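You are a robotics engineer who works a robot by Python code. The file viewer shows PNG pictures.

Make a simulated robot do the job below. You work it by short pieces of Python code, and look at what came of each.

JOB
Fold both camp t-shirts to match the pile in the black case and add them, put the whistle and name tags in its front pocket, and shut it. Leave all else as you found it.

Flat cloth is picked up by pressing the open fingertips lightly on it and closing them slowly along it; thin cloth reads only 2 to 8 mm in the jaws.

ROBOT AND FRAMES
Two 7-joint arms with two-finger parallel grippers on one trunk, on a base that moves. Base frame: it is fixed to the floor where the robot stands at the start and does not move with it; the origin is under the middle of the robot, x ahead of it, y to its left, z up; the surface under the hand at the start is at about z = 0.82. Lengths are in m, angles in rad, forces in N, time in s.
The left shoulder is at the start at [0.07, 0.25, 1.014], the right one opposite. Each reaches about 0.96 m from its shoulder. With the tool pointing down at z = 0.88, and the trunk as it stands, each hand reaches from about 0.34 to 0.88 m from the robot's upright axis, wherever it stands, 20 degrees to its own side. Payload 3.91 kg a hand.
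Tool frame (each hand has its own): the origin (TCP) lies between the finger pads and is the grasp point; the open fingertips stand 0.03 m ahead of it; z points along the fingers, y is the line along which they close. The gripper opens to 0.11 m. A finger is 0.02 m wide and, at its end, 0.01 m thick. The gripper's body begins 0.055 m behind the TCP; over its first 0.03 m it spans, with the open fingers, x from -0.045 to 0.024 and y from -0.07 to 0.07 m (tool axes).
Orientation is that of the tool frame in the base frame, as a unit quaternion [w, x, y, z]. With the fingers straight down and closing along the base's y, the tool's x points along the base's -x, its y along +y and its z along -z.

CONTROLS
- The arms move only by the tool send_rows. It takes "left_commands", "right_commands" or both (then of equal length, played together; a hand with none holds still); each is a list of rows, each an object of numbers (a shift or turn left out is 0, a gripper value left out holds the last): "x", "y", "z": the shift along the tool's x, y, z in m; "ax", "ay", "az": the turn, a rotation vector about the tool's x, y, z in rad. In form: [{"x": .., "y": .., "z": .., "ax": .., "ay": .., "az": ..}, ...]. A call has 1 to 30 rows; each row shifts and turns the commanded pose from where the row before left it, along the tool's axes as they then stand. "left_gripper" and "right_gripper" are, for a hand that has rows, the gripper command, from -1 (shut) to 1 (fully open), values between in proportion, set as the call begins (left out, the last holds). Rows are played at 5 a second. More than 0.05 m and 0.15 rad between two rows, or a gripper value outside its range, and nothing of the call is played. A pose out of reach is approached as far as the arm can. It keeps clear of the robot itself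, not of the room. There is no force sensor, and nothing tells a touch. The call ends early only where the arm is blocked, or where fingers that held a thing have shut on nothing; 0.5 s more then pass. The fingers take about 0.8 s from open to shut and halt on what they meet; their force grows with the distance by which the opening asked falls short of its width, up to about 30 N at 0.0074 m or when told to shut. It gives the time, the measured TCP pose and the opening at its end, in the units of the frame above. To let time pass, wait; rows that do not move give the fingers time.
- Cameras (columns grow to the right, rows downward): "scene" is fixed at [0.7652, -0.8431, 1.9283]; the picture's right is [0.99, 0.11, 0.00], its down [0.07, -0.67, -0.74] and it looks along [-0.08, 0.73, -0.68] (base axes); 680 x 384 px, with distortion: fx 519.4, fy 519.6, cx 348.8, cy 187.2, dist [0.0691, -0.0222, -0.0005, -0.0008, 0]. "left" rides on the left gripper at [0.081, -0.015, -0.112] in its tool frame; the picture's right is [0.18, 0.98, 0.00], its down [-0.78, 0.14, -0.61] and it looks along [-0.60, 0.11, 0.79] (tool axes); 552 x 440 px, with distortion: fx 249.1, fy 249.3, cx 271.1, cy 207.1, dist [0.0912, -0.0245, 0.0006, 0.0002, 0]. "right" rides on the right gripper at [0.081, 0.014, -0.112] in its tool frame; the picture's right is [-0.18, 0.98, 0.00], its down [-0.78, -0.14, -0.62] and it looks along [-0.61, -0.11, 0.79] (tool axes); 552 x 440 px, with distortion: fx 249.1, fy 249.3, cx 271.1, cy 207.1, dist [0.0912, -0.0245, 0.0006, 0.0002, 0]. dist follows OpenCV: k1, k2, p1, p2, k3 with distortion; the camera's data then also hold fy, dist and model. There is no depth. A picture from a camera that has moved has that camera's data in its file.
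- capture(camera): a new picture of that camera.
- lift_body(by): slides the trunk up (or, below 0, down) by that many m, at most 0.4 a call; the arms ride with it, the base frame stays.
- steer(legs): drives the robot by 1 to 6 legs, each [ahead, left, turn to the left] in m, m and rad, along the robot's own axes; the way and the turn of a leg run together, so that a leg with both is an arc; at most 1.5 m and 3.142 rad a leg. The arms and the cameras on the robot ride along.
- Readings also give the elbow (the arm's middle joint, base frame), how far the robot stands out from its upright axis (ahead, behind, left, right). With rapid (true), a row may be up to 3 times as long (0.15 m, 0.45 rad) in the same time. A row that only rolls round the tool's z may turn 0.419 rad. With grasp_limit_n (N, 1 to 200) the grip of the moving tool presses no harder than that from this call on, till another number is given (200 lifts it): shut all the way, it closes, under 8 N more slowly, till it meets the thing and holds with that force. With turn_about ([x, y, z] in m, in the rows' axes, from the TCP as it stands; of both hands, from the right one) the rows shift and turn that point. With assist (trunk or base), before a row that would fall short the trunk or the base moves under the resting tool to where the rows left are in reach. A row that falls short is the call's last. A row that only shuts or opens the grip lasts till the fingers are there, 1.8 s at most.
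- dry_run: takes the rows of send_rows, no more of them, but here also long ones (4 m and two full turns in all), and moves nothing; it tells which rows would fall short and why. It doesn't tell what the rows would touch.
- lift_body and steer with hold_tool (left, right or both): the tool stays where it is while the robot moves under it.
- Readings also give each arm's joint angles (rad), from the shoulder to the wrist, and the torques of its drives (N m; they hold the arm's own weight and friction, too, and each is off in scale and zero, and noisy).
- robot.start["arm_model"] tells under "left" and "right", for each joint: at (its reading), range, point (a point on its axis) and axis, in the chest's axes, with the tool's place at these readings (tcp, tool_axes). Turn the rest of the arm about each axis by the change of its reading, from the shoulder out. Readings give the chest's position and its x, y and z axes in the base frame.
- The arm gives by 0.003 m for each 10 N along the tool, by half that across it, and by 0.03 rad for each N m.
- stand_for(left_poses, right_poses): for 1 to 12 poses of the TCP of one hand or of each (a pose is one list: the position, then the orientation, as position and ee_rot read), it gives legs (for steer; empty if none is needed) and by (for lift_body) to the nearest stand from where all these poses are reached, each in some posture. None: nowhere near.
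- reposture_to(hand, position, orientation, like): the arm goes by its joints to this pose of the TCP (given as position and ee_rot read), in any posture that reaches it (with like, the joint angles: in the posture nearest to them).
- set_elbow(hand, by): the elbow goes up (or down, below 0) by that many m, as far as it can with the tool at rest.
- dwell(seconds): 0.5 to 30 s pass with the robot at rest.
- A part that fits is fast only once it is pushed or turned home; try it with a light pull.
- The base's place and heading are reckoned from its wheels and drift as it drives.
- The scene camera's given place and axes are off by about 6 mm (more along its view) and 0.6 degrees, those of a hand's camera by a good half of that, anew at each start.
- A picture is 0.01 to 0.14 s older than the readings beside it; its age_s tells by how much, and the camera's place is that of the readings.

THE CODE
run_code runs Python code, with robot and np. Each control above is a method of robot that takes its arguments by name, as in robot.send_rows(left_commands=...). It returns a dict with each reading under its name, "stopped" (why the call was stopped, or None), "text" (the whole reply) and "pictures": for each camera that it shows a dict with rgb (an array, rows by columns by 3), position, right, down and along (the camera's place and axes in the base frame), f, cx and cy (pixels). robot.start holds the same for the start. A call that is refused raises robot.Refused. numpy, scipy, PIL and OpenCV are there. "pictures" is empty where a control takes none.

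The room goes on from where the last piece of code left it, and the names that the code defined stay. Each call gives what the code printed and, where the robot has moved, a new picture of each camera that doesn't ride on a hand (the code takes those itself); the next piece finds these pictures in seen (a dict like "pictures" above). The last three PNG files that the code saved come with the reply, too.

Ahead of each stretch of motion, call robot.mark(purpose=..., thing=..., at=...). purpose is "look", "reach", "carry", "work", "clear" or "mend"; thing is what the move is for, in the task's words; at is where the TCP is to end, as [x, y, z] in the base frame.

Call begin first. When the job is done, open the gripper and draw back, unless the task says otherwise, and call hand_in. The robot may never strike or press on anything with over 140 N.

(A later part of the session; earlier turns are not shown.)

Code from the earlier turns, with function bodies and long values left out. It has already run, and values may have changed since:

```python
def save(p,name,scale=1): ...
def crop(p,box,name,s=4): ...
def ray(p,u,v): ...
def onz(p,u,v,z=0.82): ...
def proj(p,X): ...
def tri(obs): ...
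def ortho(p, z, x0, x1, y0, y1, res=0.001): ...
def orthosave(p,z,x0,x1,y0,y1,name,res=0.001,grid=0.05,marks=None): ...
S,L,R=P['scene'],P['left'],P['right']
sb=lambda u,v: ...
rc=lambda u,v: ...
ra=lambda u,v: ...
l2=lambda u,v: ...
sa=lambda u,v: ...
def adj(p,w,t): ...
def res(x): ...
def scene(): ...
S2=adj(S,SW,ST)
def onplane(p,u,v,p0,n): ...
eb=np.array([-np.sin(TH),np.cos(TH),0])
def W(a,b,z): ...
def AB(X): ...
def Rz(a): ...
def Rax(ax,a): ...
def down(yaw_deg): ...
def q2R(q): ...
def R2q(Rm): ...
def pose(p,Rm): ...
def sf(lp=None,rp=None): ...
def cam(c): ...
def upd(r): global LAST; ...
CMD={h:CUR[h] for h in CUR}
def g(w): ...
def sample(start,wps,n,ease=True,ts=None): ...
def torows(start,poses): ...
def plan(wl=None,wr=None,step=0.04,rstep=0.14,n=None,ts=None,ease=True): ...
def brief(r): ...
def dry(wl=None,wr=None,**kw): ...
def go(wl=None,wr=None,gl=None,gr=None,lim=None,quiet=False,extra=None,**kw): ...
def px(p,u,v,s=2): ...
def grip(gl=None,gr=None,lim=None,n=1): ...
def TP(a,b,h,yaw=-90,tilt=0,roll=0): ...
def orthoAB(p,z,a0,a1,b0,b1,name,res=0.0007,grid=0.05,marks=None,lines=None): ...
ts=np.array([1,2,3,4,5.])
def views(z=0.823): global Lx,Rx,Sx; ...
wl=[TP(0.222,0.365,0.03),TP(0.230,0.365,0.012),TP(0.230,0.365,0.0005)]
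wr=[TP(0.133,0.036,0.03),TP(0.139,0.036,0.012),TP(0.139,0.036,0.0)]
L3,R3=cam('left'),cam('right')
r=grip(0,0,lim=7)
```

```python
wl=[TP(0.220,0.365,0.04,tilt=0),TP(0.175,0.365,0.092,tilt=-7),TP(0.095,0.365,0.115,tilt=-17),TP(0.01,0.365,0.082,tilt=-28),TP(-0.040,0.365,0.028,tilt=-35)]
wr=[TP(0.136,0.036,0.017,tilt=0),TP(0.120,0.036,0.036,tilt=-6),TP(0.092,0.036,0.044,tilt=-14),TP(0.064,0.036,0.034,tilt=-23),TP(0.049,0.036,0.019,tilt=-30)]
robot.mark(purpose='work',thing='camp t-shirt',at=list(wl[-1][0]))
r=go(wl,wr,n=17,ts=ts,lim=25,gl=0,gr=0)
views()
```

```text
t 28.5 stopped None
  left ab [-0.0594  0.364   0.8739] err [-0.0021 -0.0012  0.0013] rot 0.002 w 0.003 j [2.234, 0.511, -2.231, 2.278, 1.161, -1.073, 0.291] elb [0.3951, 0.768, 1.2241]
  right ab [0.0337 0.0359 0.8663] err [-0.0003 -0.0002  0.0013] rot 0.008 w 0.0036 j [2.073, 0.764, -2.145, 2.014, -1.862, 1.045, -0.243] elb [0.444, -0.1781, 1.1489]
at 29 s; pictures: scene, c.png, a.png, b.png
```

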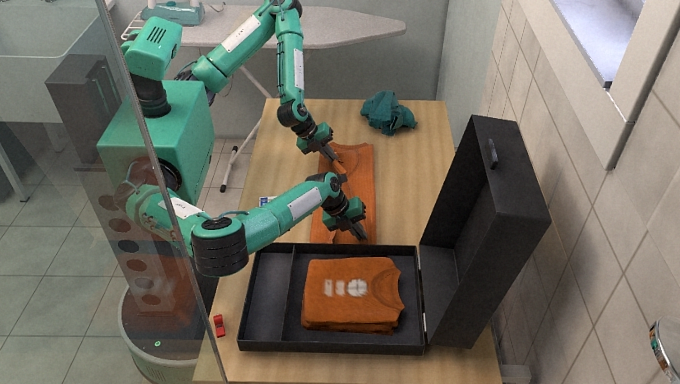

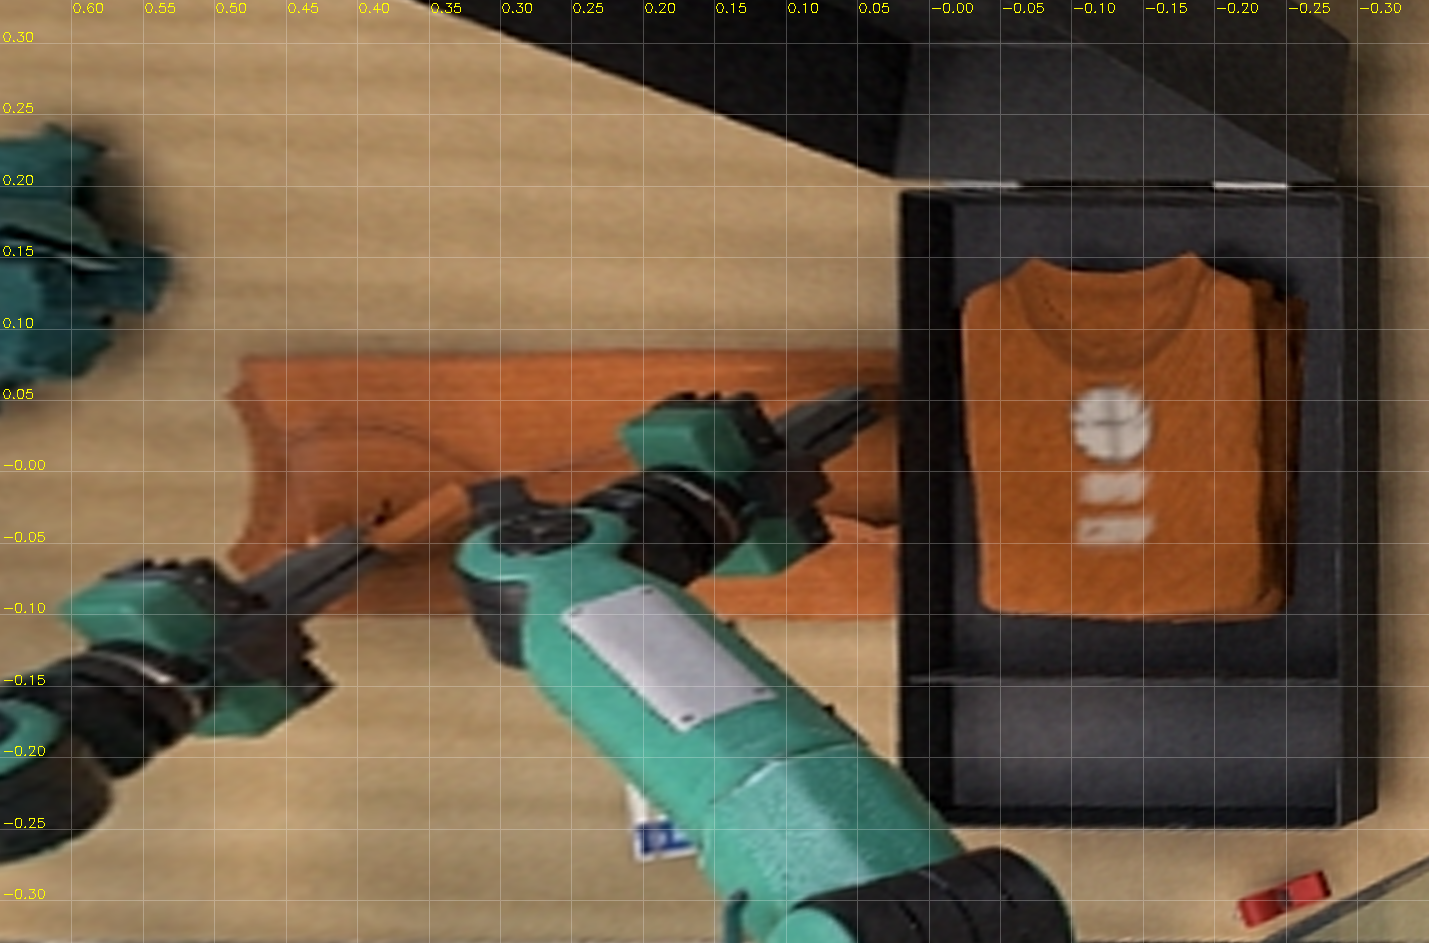

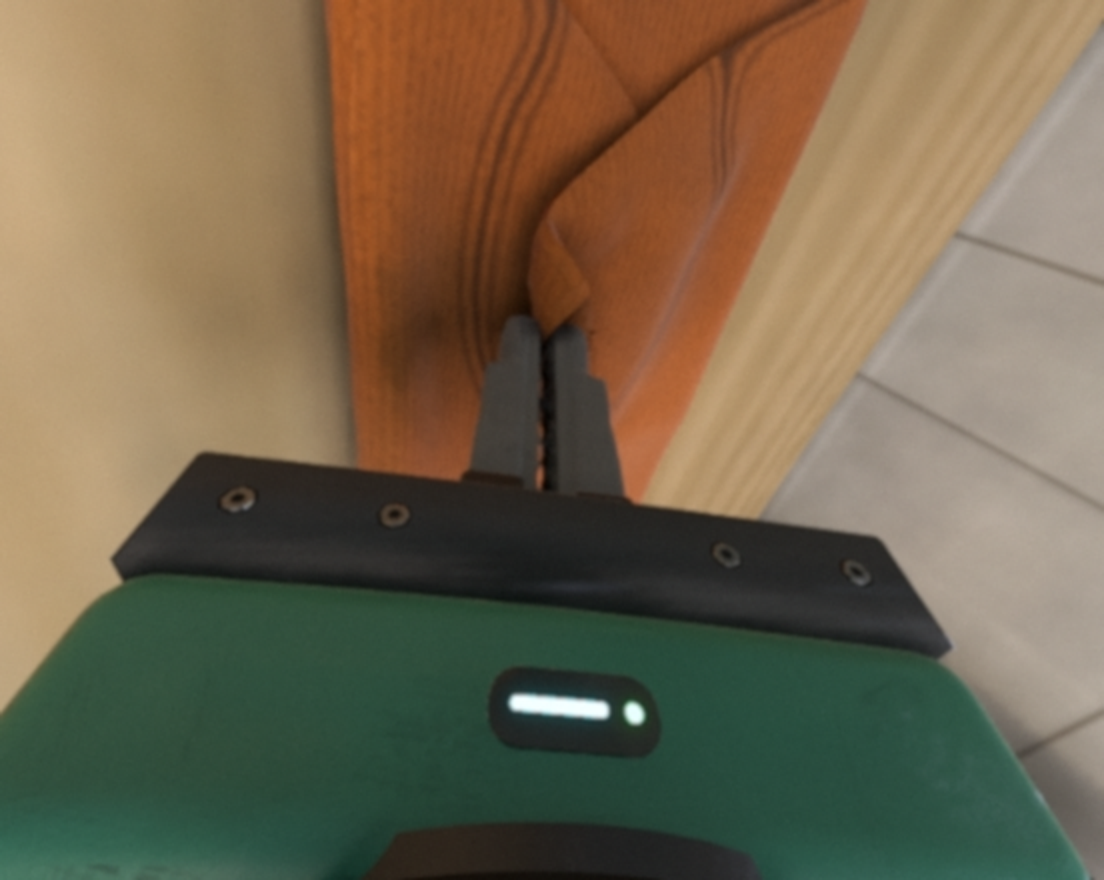

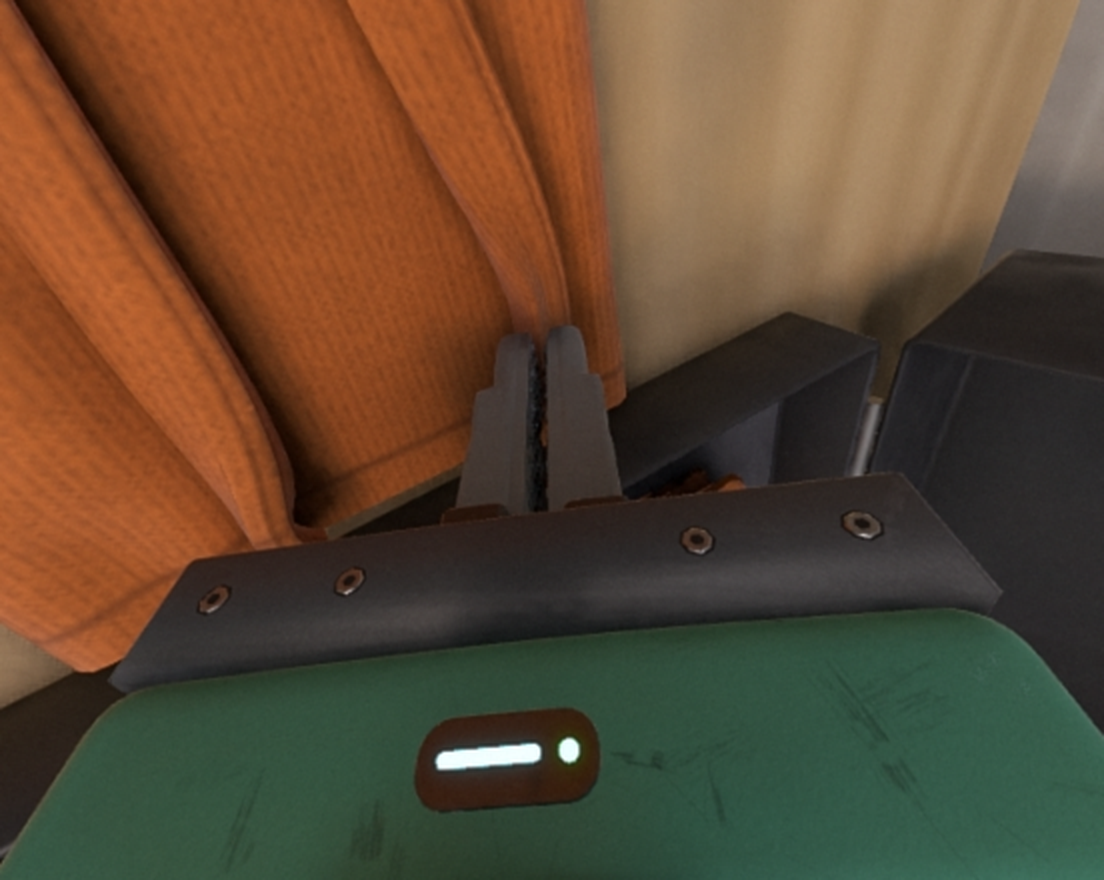

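```python
r=go([TP(-0.026,0.365,0.022,tilt=-35)],[TP(0.058,0.036,0.016,tilt=-30)],n=3,quiet=True)
robot.mark(purpose='clear',thing='camp t-shirt',at=list(TP(-0.09,0.38,0.09)[0]))
wl=[TP(-0.028,0.365,0.025,tilt=-35),TP(-0.06,0.365,0.022,tilt=-28),TP(-0.085,0.365,0.03,tilt=-18),TP(-0.07,0.40,0.12,tilt=-5,yaw=-70)]
wr=[TP(0.056,0.036,0.018,tilt=-30),TP(0.028,0.036,0.016,tilt=-22),TP(0.0,0.038,0.026,tilt=-15),TP(-0.05,0.09,0.13,tilt=-15,yaw=-70)]
r=go(wl,wr,gl=0.03,gr=0.03,n=12,ts=np.array([1.3,2.3,3.0,4.4]),ease=False)
views(0.826)
```

```text
t 33.4 stopped None
  left ab [-0.0751  0.3998  0.9714] err [-0.0024 -0.0004  0.0015] rot 0.004 w 0.03 j [2.323, 0.654, -2.065, 2.009, 2.023, -1.318, -0.052] elb [0.3489, 0.8117, 1.2309]
  right ab [-0.0591  0.0896  0.9798] err [-0.0013 -0.0005  0.0008] rot 0.002 w 0.0304 j [2.271, 0.696, -1.972, 2.051, -1.321, 1.323, -0.668] elb [0.423, -0.157, 1.213]
at 33 s; pictures: scene, c.png, a.png, b.png
```

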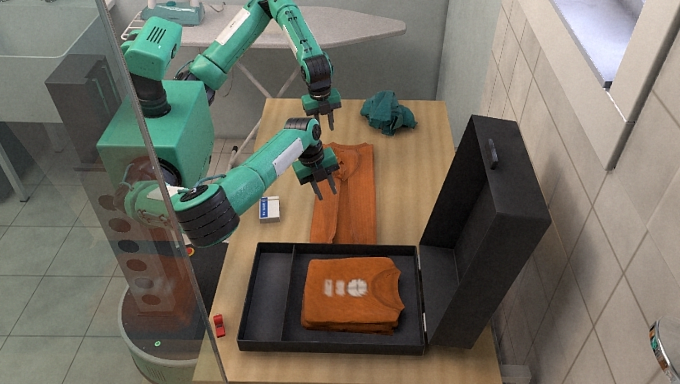

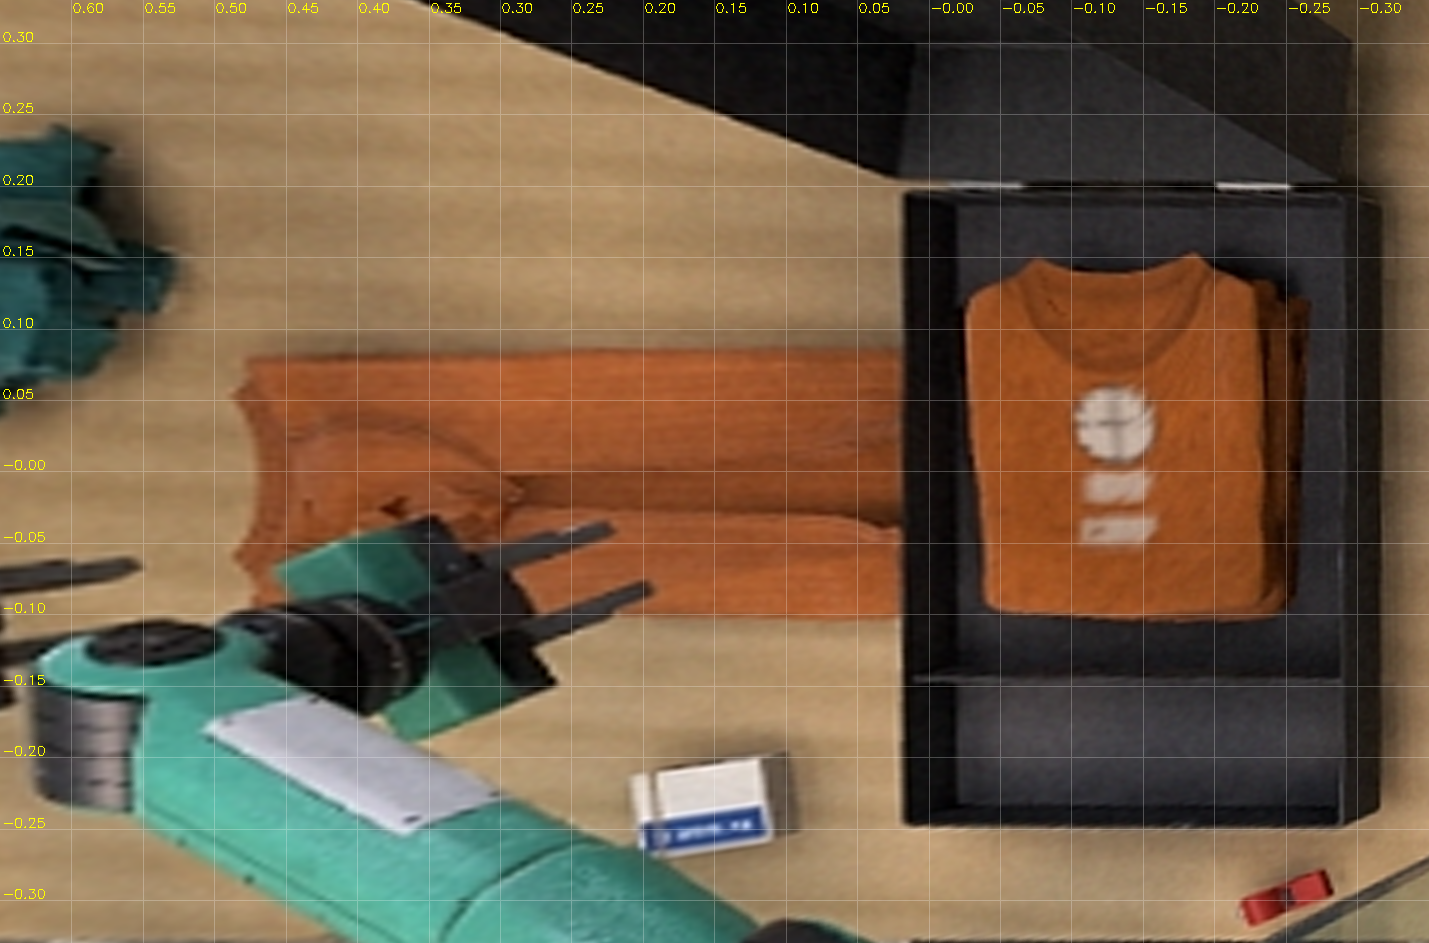

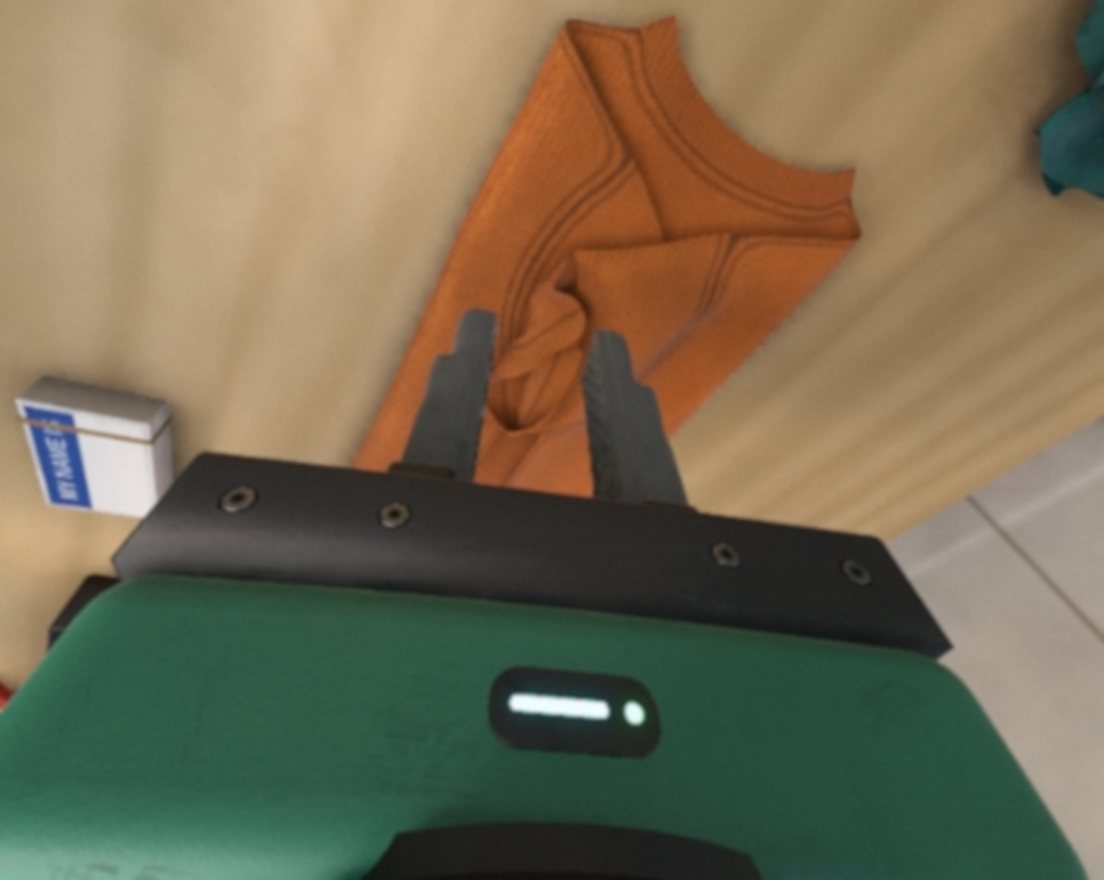

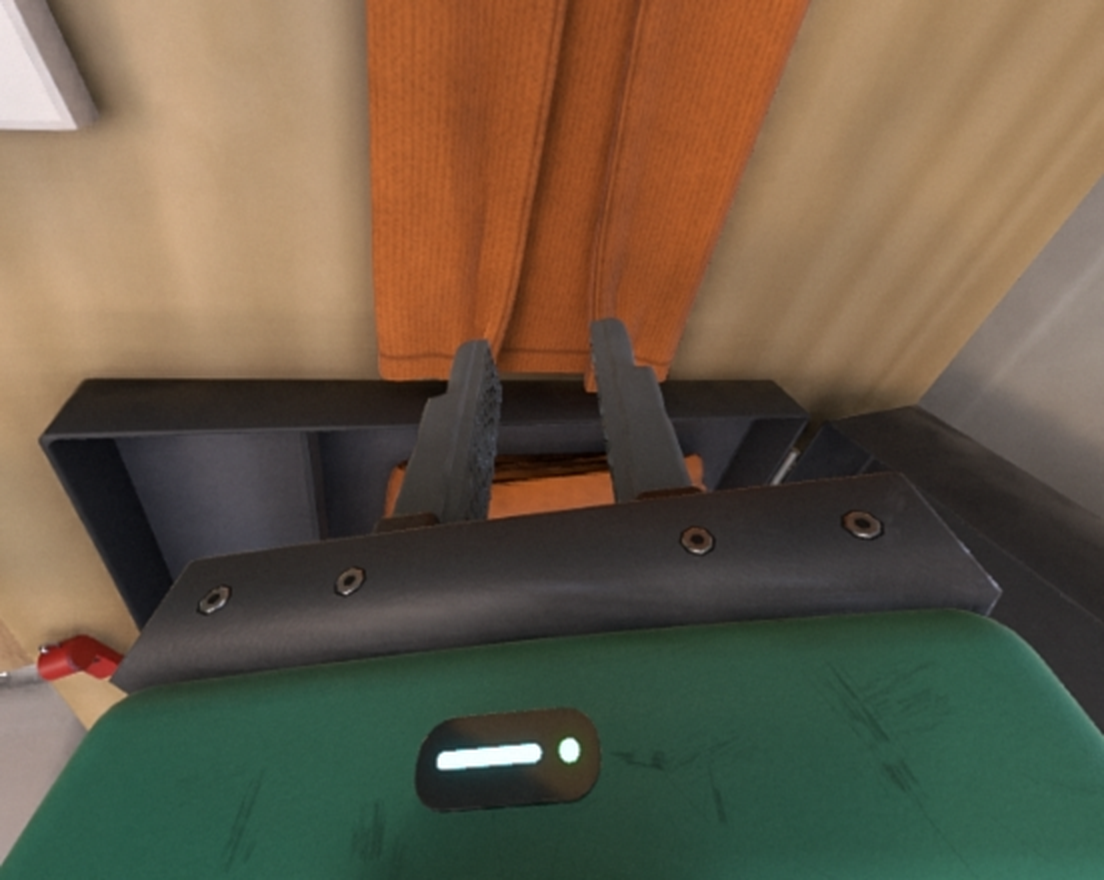

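```python
for nm,o in [('near sh',px(Lx,570,21)),('near tip',px(Lx,675,17)),('far tip',px(Lx,855,169)),('far sh',px(Lx,860,237)),('hem near',px(Rx,381,379)),('hem far',px(Rx,666,381)),('hem mid',px(Rx,540,373))]:
    print(nm,AB(onz(*o,0.826)))
print('case wall',AB(onz(*px(Rx,540,379),0.82)))
orthoAB(Lx,0.826,-0.15,0.25,0.2,0.62,'a.png',res=0.0004,grid=0.02)
```

```text
near sh [-0.0932  0.4735  0.826 ]
near tip [-0.0577  0.4949  0.826 ]
far tip [0.0551 0.4942 0.826 ]
far sh [0.0864 0.4743 0.826 ]
hem near [-0.1017 -0.0101  0.826 ]
hem far [ 0.093 -0.013  0.826]
hem mid [-0.0033 -0.0058  0.826 ]
case wall [-0.0001 -0.0148  0.82  ]
at 33 s; pictures: a.png
```

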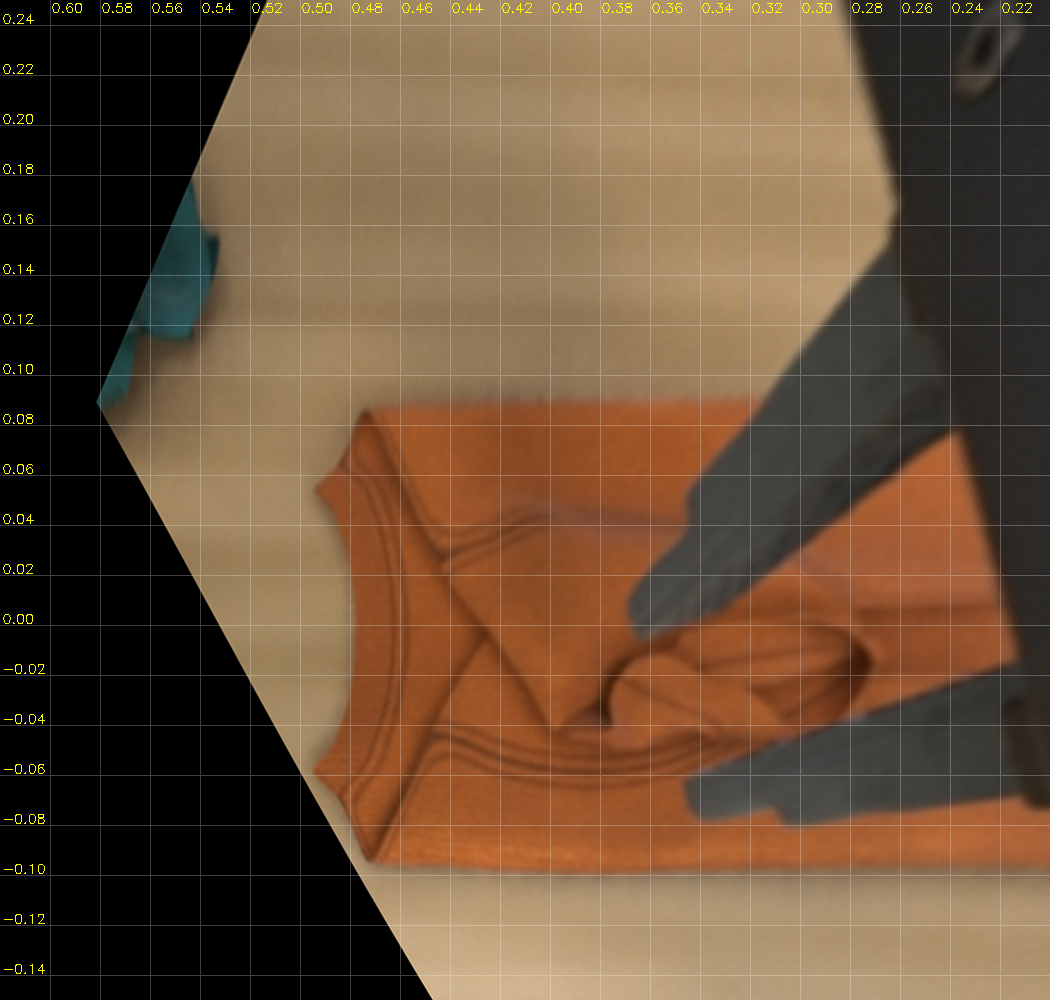

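```python
def half(tl,tr,yl=-180,yr=0):
    al,ar=0.070,-0.078
    wl=[TP(0.05,0.45,0.13,yl+25,tl),TP(al,0.456,0.06,yl,tl,-3),TP(al,0.456,0.002,yl,tl,-3)]
    wr=[TP(-0.10,0.36,0.13,yr-15,tr),TP(ar,0.454,0.06,yr,tr,-3),TP(ar,0.454,0.002,yr,tr,-3)]
    for b,h,ro in[(0.43,0.08,3),(0.35,0.17,10),(0.25,0.195,17),(0.13,0.15,25),(0.05,0.04,35)]:
        wl.append(TP(al,b,h,yl,tl,ro)); wr.append(TP(ar,b,h,yr,tr,ro))
    return wl,wr
print(TP(0,0,0,0,0,35)[1][:,2]@eb)
for tl,tr in[(0,0),(5,-8),(8,-15)]:
    wl,wr=half(tl,tr); print(tl,tr); dry(wl,wr,ts=np.arange(1,9.))
```

```text
0.5735764363510459
0 0
77 rows: left hand would fall short: row 25, 26, 27, 28, 29, 30 (row 25: the arm would meet the robot's body; short by 0.008 m and 0.017 rad; no clear posture reaches the last pose from here; it does with the base 0.0 m ahead and -0.2 to the left; with assist the robot looks for a place from which the rows are in reach)
5 -8
77 rows: left hand would fall short: row 25, 26, 27, 28, 29, 30 (row 25: the arm would meet the robot's body; short by 0.024 m and 0.017 rad; no clear posture reaches the last pose from here; it does with the base 0.0 m ahead and -0.2 to the left; with assist the robot looks for a place from which the rows are in reach)
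8 -15
77 rows: left hand would fall short: row 24, 25, 26, 27, 28, 29, 30 (row 24: the arm would meet the robot's body; short by 0.006 m and 0.0 rad; no clear posture reaches the last pose from here; it does with the base 0.0 m ahead and -0.2 to the left; with assist the robot looks for a place from which the rows are in reach)
at 33 s; pictures: scene
```

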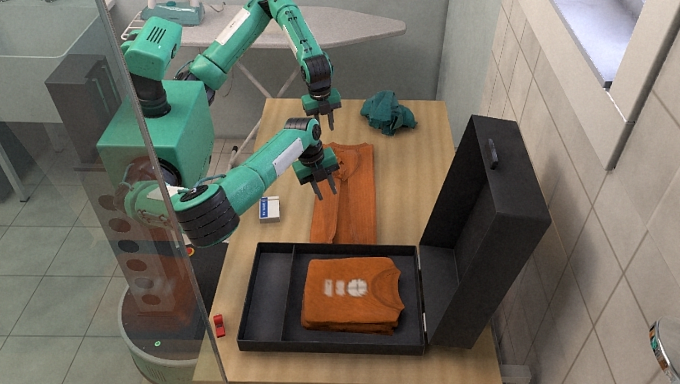

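```python
def half2(tl,tr,yl=0,yr=-180,ro_end=35):
    ar,al=0.070,-0.078
    wl=[TP(-0.10,0.45,0.13,yl-15,tl),TP(al,0.456,0.06,yl,tl,-3),TP(al,0.456,0.002,yl,tl,-3)]
    wr=[TP(0.08,0.30,0.13,yr+15,tr),TP(ar,0.454,0.06,yr,tr,-3),TP(ar,0.454,0.002,yr,tr,-3)]
    for b,h,ro in[(0.43,0.08,3),(0.35,0.17,10),(0.25,0.195,17),(0.13,0.15,25),(0.05,0.04,ro_end)]:
        wl.append(TP(al,b,h,yl,tl,ro)); wr.append(TP(ar,b,h,yr,tr,ro))
    return wl,wr
for tl,tr in[(0,0),(-12,0)]:
    wl,wr=half2(tl,tr); print(tl,tr); dry(wl,wr,ts=np.arange(1,9.))
wl,wr=half(0,-8)
print(sf([pose(*wl[i]) for i in(2,5,7)],[pose(*wr[i]) for i in(2,5,7)]))
wl,wr=half2(-8,0)
print(sf([pose(*wl[i]) for i in(2,5,7)],[pose(*wr[i]) for i in(2,5,7)]))
```

```text
0 0
87 rows: left hand would fall short: row 28, 29, 30 (row 28: the arm would meet the robot's body; short by 0.01 m and 0.017 rad; no clear posture reaches the last pose from here; it does with the base 0.071 m ahead and -0.071 to the left and the trunk moved by 0.15; with assist the robot looks for a place from which the rows are in reach)
-12 0
87 rows: left hand would fall short: row 29, 30 (row 29: the arm would meet the robot's body; short by 0.028 m and 0.035 rad; no clear posture reaches the last pose from here; it does with the base 0.0 m ahead and -0.1 to the left and the trunk moved by 0.15; with assist the robot looks for a place from which the rows are in reach)
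(None, None)
(None, None)
at 33 s; pictures: scene
```

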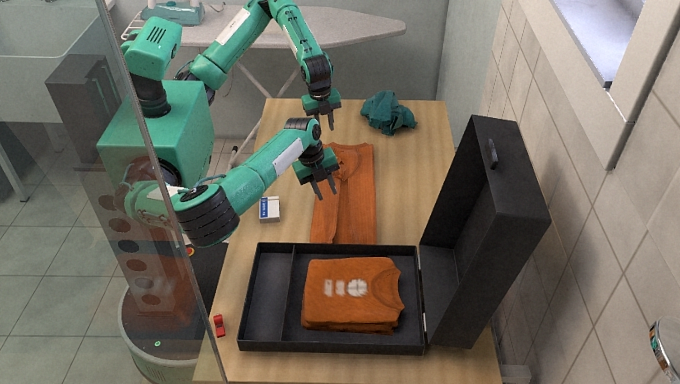

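```python
def vline(obs):
    A=[];b=[]
    for p,u,v in obs:
        o,d=ray(p,u,v); n=np.array([-d[1],d[0]]); n/=np.linalg.norm(n); A.append(n); b.append(n@o[:2])
    x=np.linalg.lstsq(np.array(A),np.array(b),rcond=None)[0]; return x,np.array(A)@x-np.array(b)
print(vline([(S2,100,2),(S2,160,190),(S2,226,381),px(R,380,245),px(R,200,480),px(R,10,715)]))
for z in[0.1]: print(onz(*px(R,412,185),z),onz(*px(R,45,258),z))
wl,wr=half(0,0)
wl=wl[:3]+[TP(0.070,0.44,0.07,-180,0,3),TP(0.070,0.39,0.135,-180,0,12)]; wr=wr[:3]+[TP(-0.078,0.44,0.07,0,0,3),TP(-0.078,0.39,0.135,0,0,12)]
dry(wl,wr,ts=np.arange(1,6.))
```

```text
(array([ 0.4075, -0.2498]), array([-0.0011, -0.0049,  0.0052, -0.0003, -0.0005, -0.    ]))
[ 0.5746 -0.5082  0.1   ] [ 0.6048 -1.4963  0.1   ]
55 rows: every row is in reach
at 33 s; pictures: scene
```

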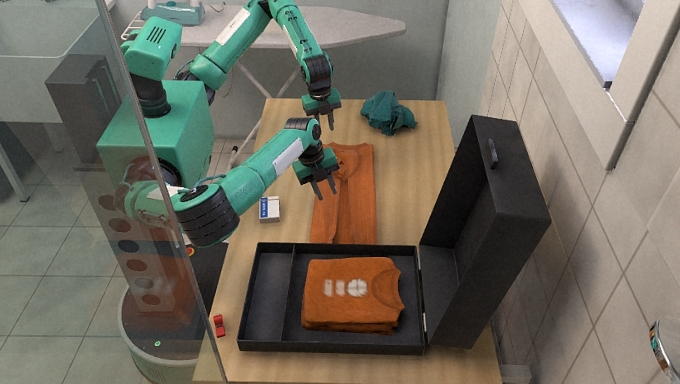

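```python
wl=[TP(0.03,0.44,0.125,-130,0),TP(0.070,0.456,0.09,-180,0,-3)]
wr=[TP(-0.10,0.28,0.125,-35,-6),TP(-0.078,0.454,0.09,0,0,-3)]
robot.mark(purpose='reach',thing='camp t-shirt',at=list(TP(0.07,0.456,0.002)[0]))
r=go(wl,wr,gl=0.032,gr=0.032,ts=np.array([1,2.]))
views(0.826)
```

```text
t 37.7 stopped None
  left ab [0.068  0.4573 0.9413] err [-0.002  -0.0005  0.0013] rot 0.003 w 0.033 j [1.967, 0.66, -1.855, 1.532, 1.915, -1.511, -2.316] elb [0.4068, 0.817, 1.1361]
  right ab [-0.0793  0.4566  0.9407] err [-0.0014  0.001   0.0007] rot 0.002 w 0.0304 j [1.962, -0.216, -1.709, 1.278, -1.152, 1.529, -1.696] elb [0.5071, 0.1981, 1.1591]
at 38 s; pictures: scene, c.png, a.png, b.png
```

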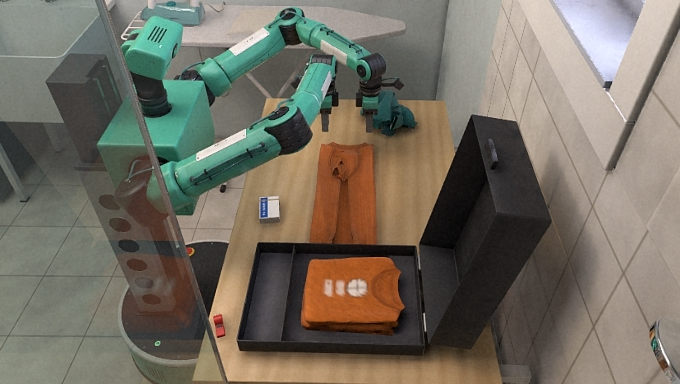

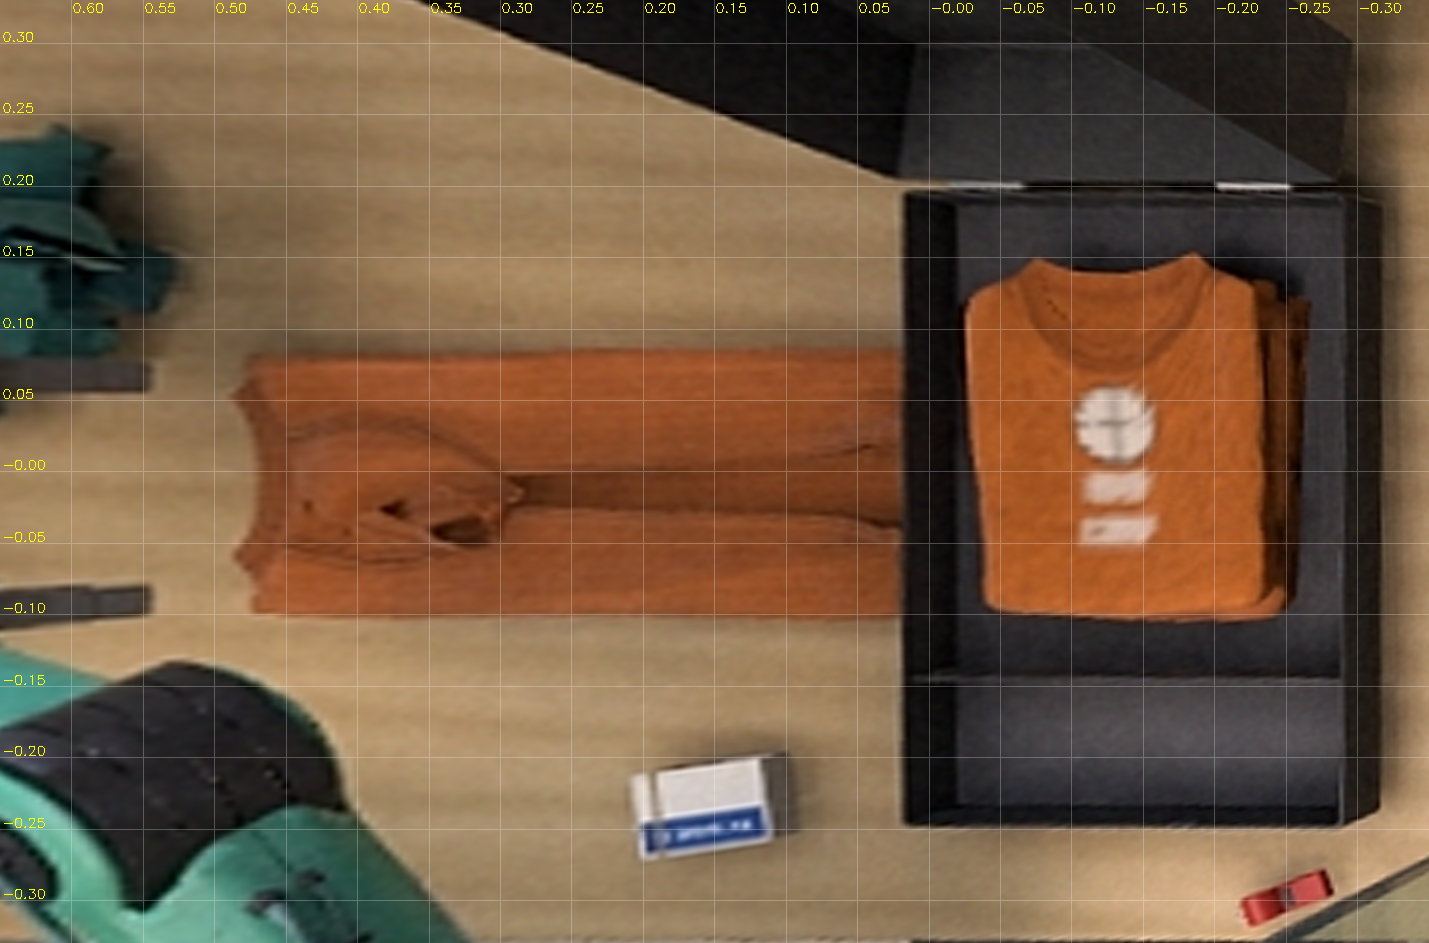

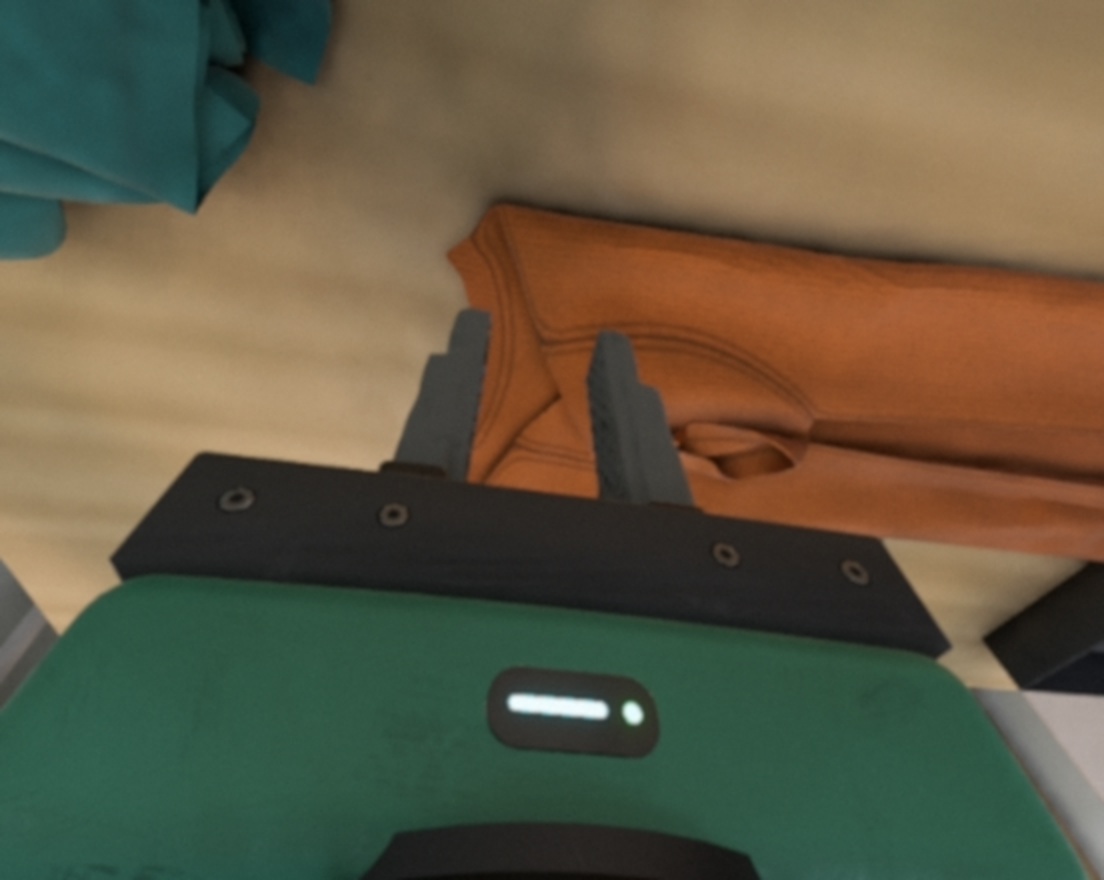

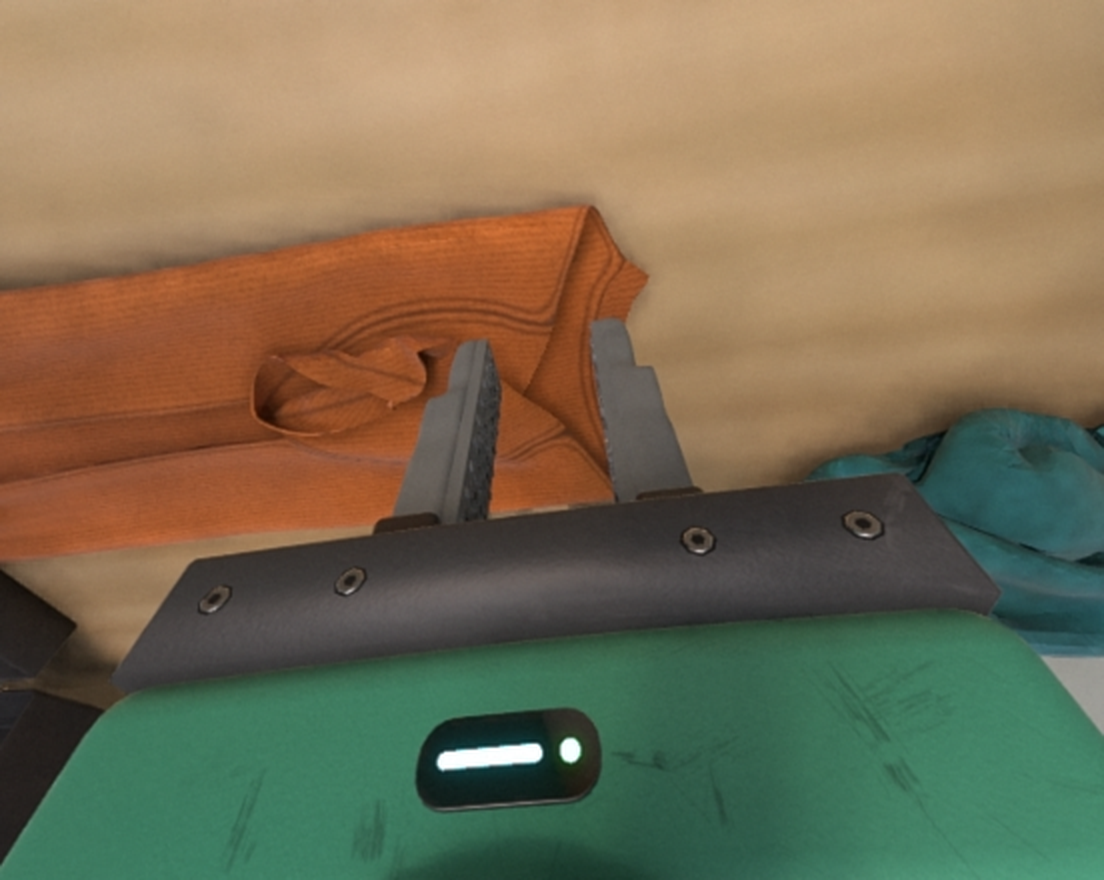

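```python
crop(Rx,(110,90,340,240),'a.png',6); crop(Rx,(395,185,552,340),'b.png',6); crop(Lx,(0,0,190,140),'c.png',6)
for nm,o in [('near sh',px(Rx,594,207)),('near tip',px(Rx,648,276)),('far tip',px(Lx,447,255)),('far sh',px(Lx,497,204)),('teal',px(Lx,315,85)),('teal2',px(Lx,196,212))]:
    print(nm,AB(onz(*o,0.826)))
```

```text
near sh [-0.0949  0.4757  0.826 ]
near tip [-0.0605  0.4969  0.826 ]
far tip [0.0583 0.4948 0.826 ]
far sh [0.0838 0.475  0.826 ]
teal [0.1122 0.5444 0.826 ]
teal2 [0.0582 0.5957 0.826 ]
at 38 s; pictures: a.png, b.png, c.png
```

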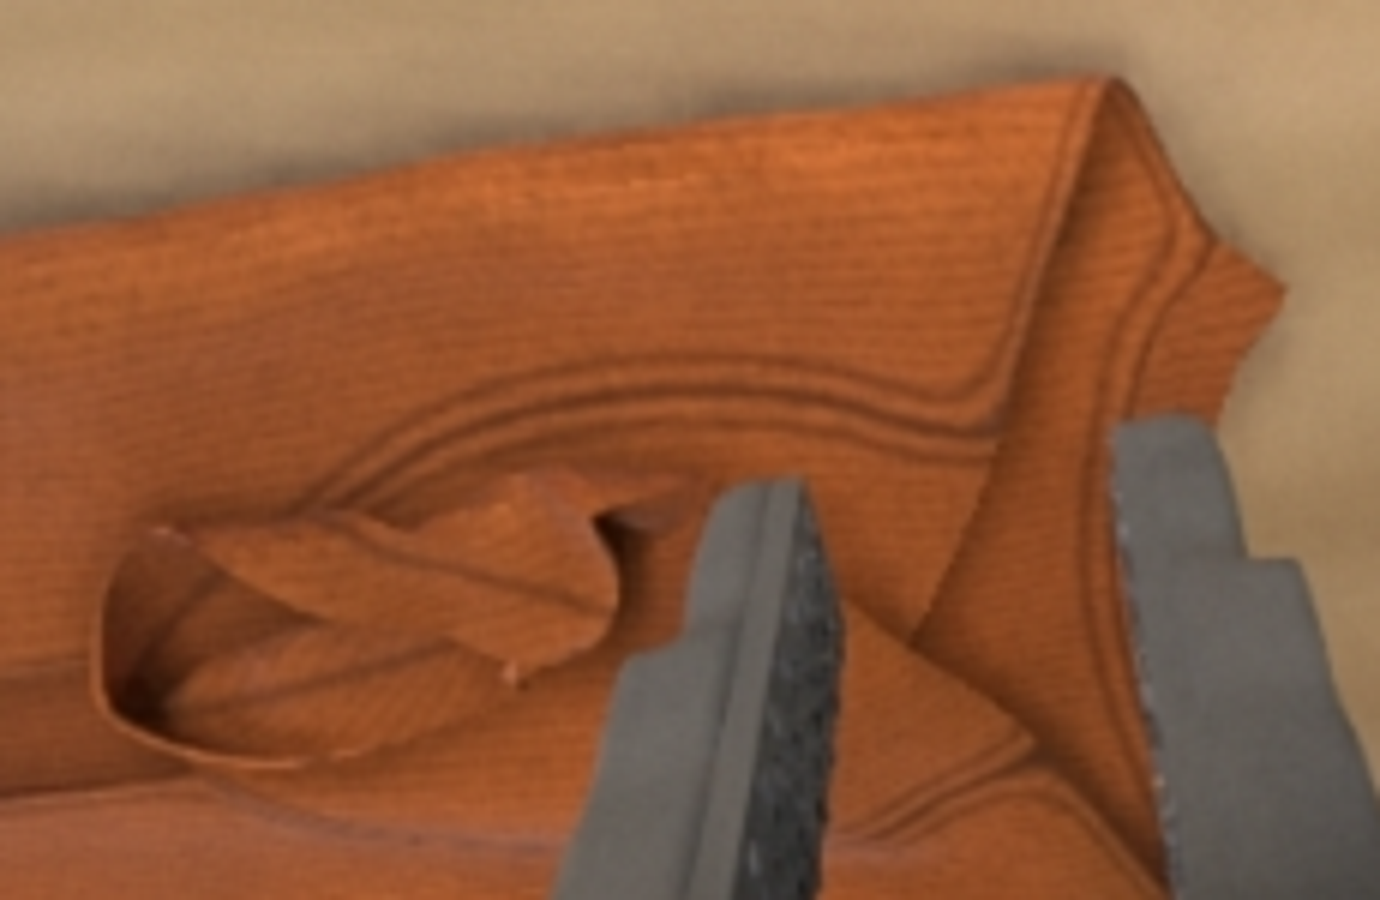

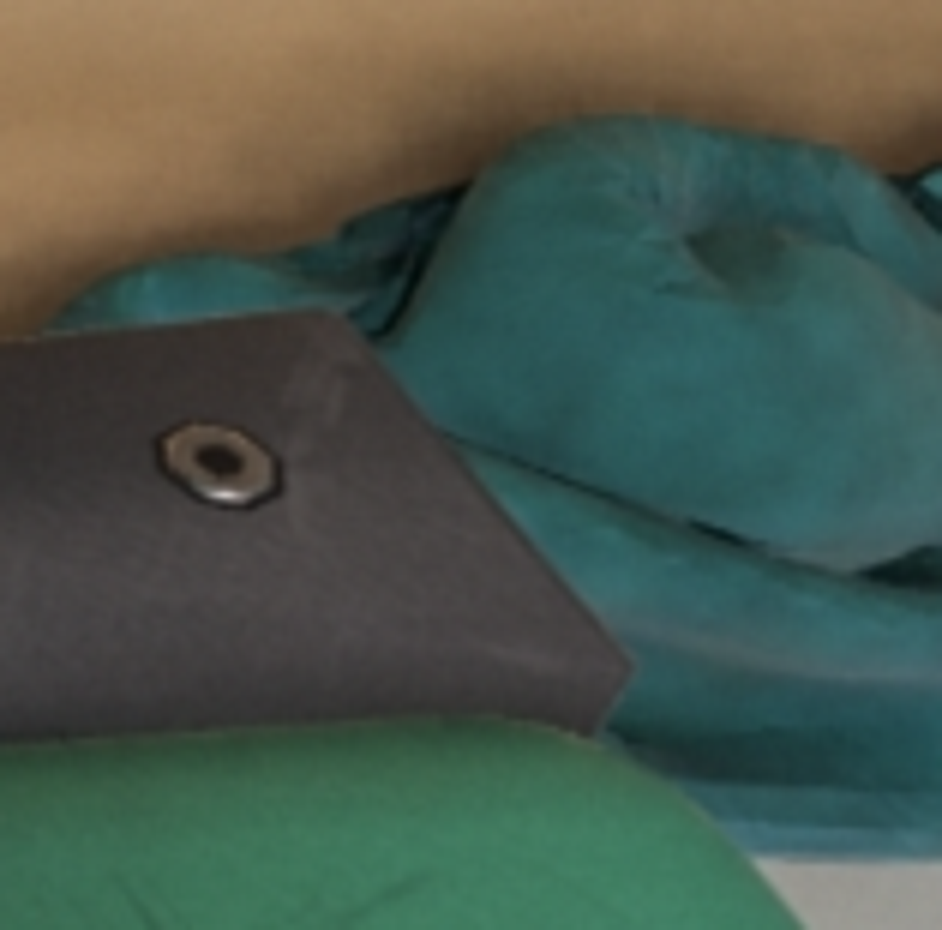

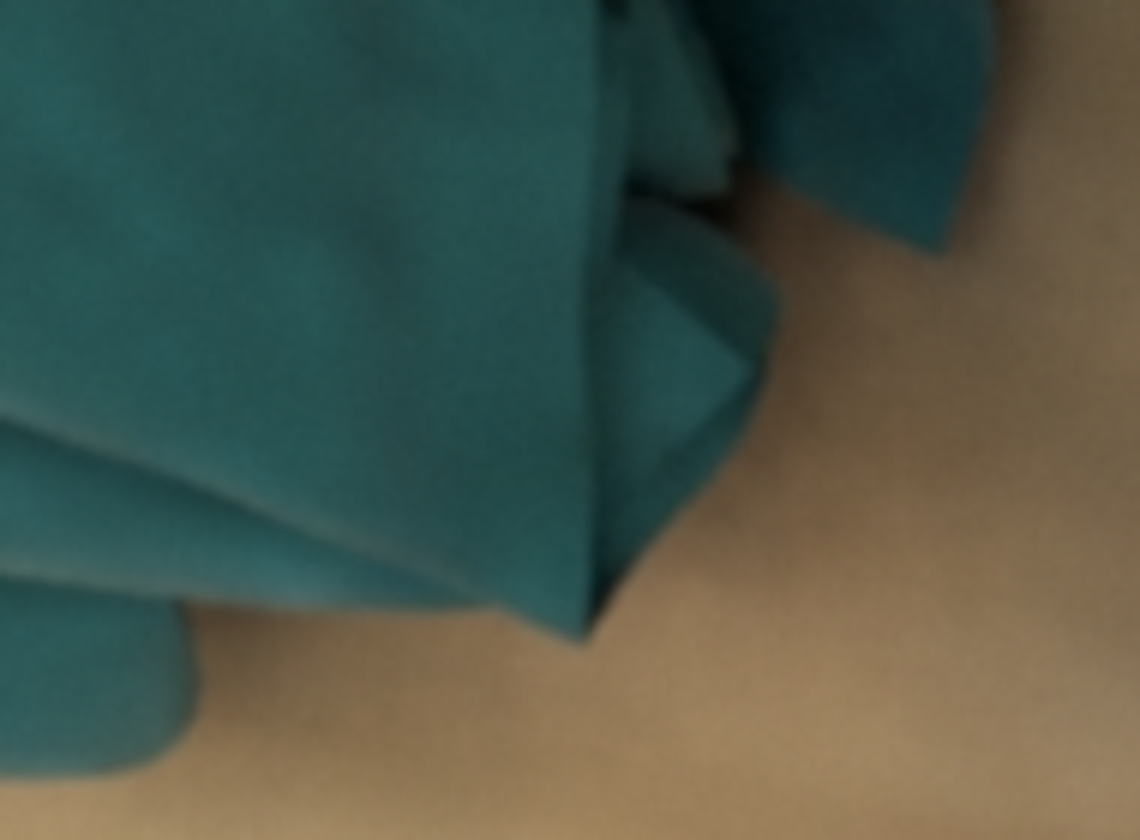

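```python
wl=[TP(0.071,0.456,0.02,-180,0,-3),TP(0.071,0.456,0.002,-180,0,-3)]
wr=[TP(-0.078,0.457,0.02,0,0,-3),TP(-0.078,0.457,0.0005,0,0,-3)]
r=go(wl,wr,n=7,ts=np.array([4,7.]),ease=False)
L3,R3=cam('left'),cam('right'); crop(L3,(150,60,400,270),'a.png',4); crop(R3,(150,60,400,270),'b.png',4)
```

```text
t 39.6 stopped None
  left ab [0.0691 0.4573 0.8552] err [-0.0019 -0.0004  0.0032] rot 0.003 w 0.0317 j [1.854, 0.668, -1.904, 1.569, 1.829, -1.379, -2.297] elb [0.417, 0.8209, 1.099]
  right ab [-0.079   0.4597  0.8525] err [-0.0011  0.0011  0.002 ] rot 0.002 w 0.0304 j [1.857, -0.239, -1.817, 1.309, -1.223, 1.405, -1.67] elb [0.5168, 0.2071, 1.118]
at 40 s; pictures: scene, a.png, b.png
```

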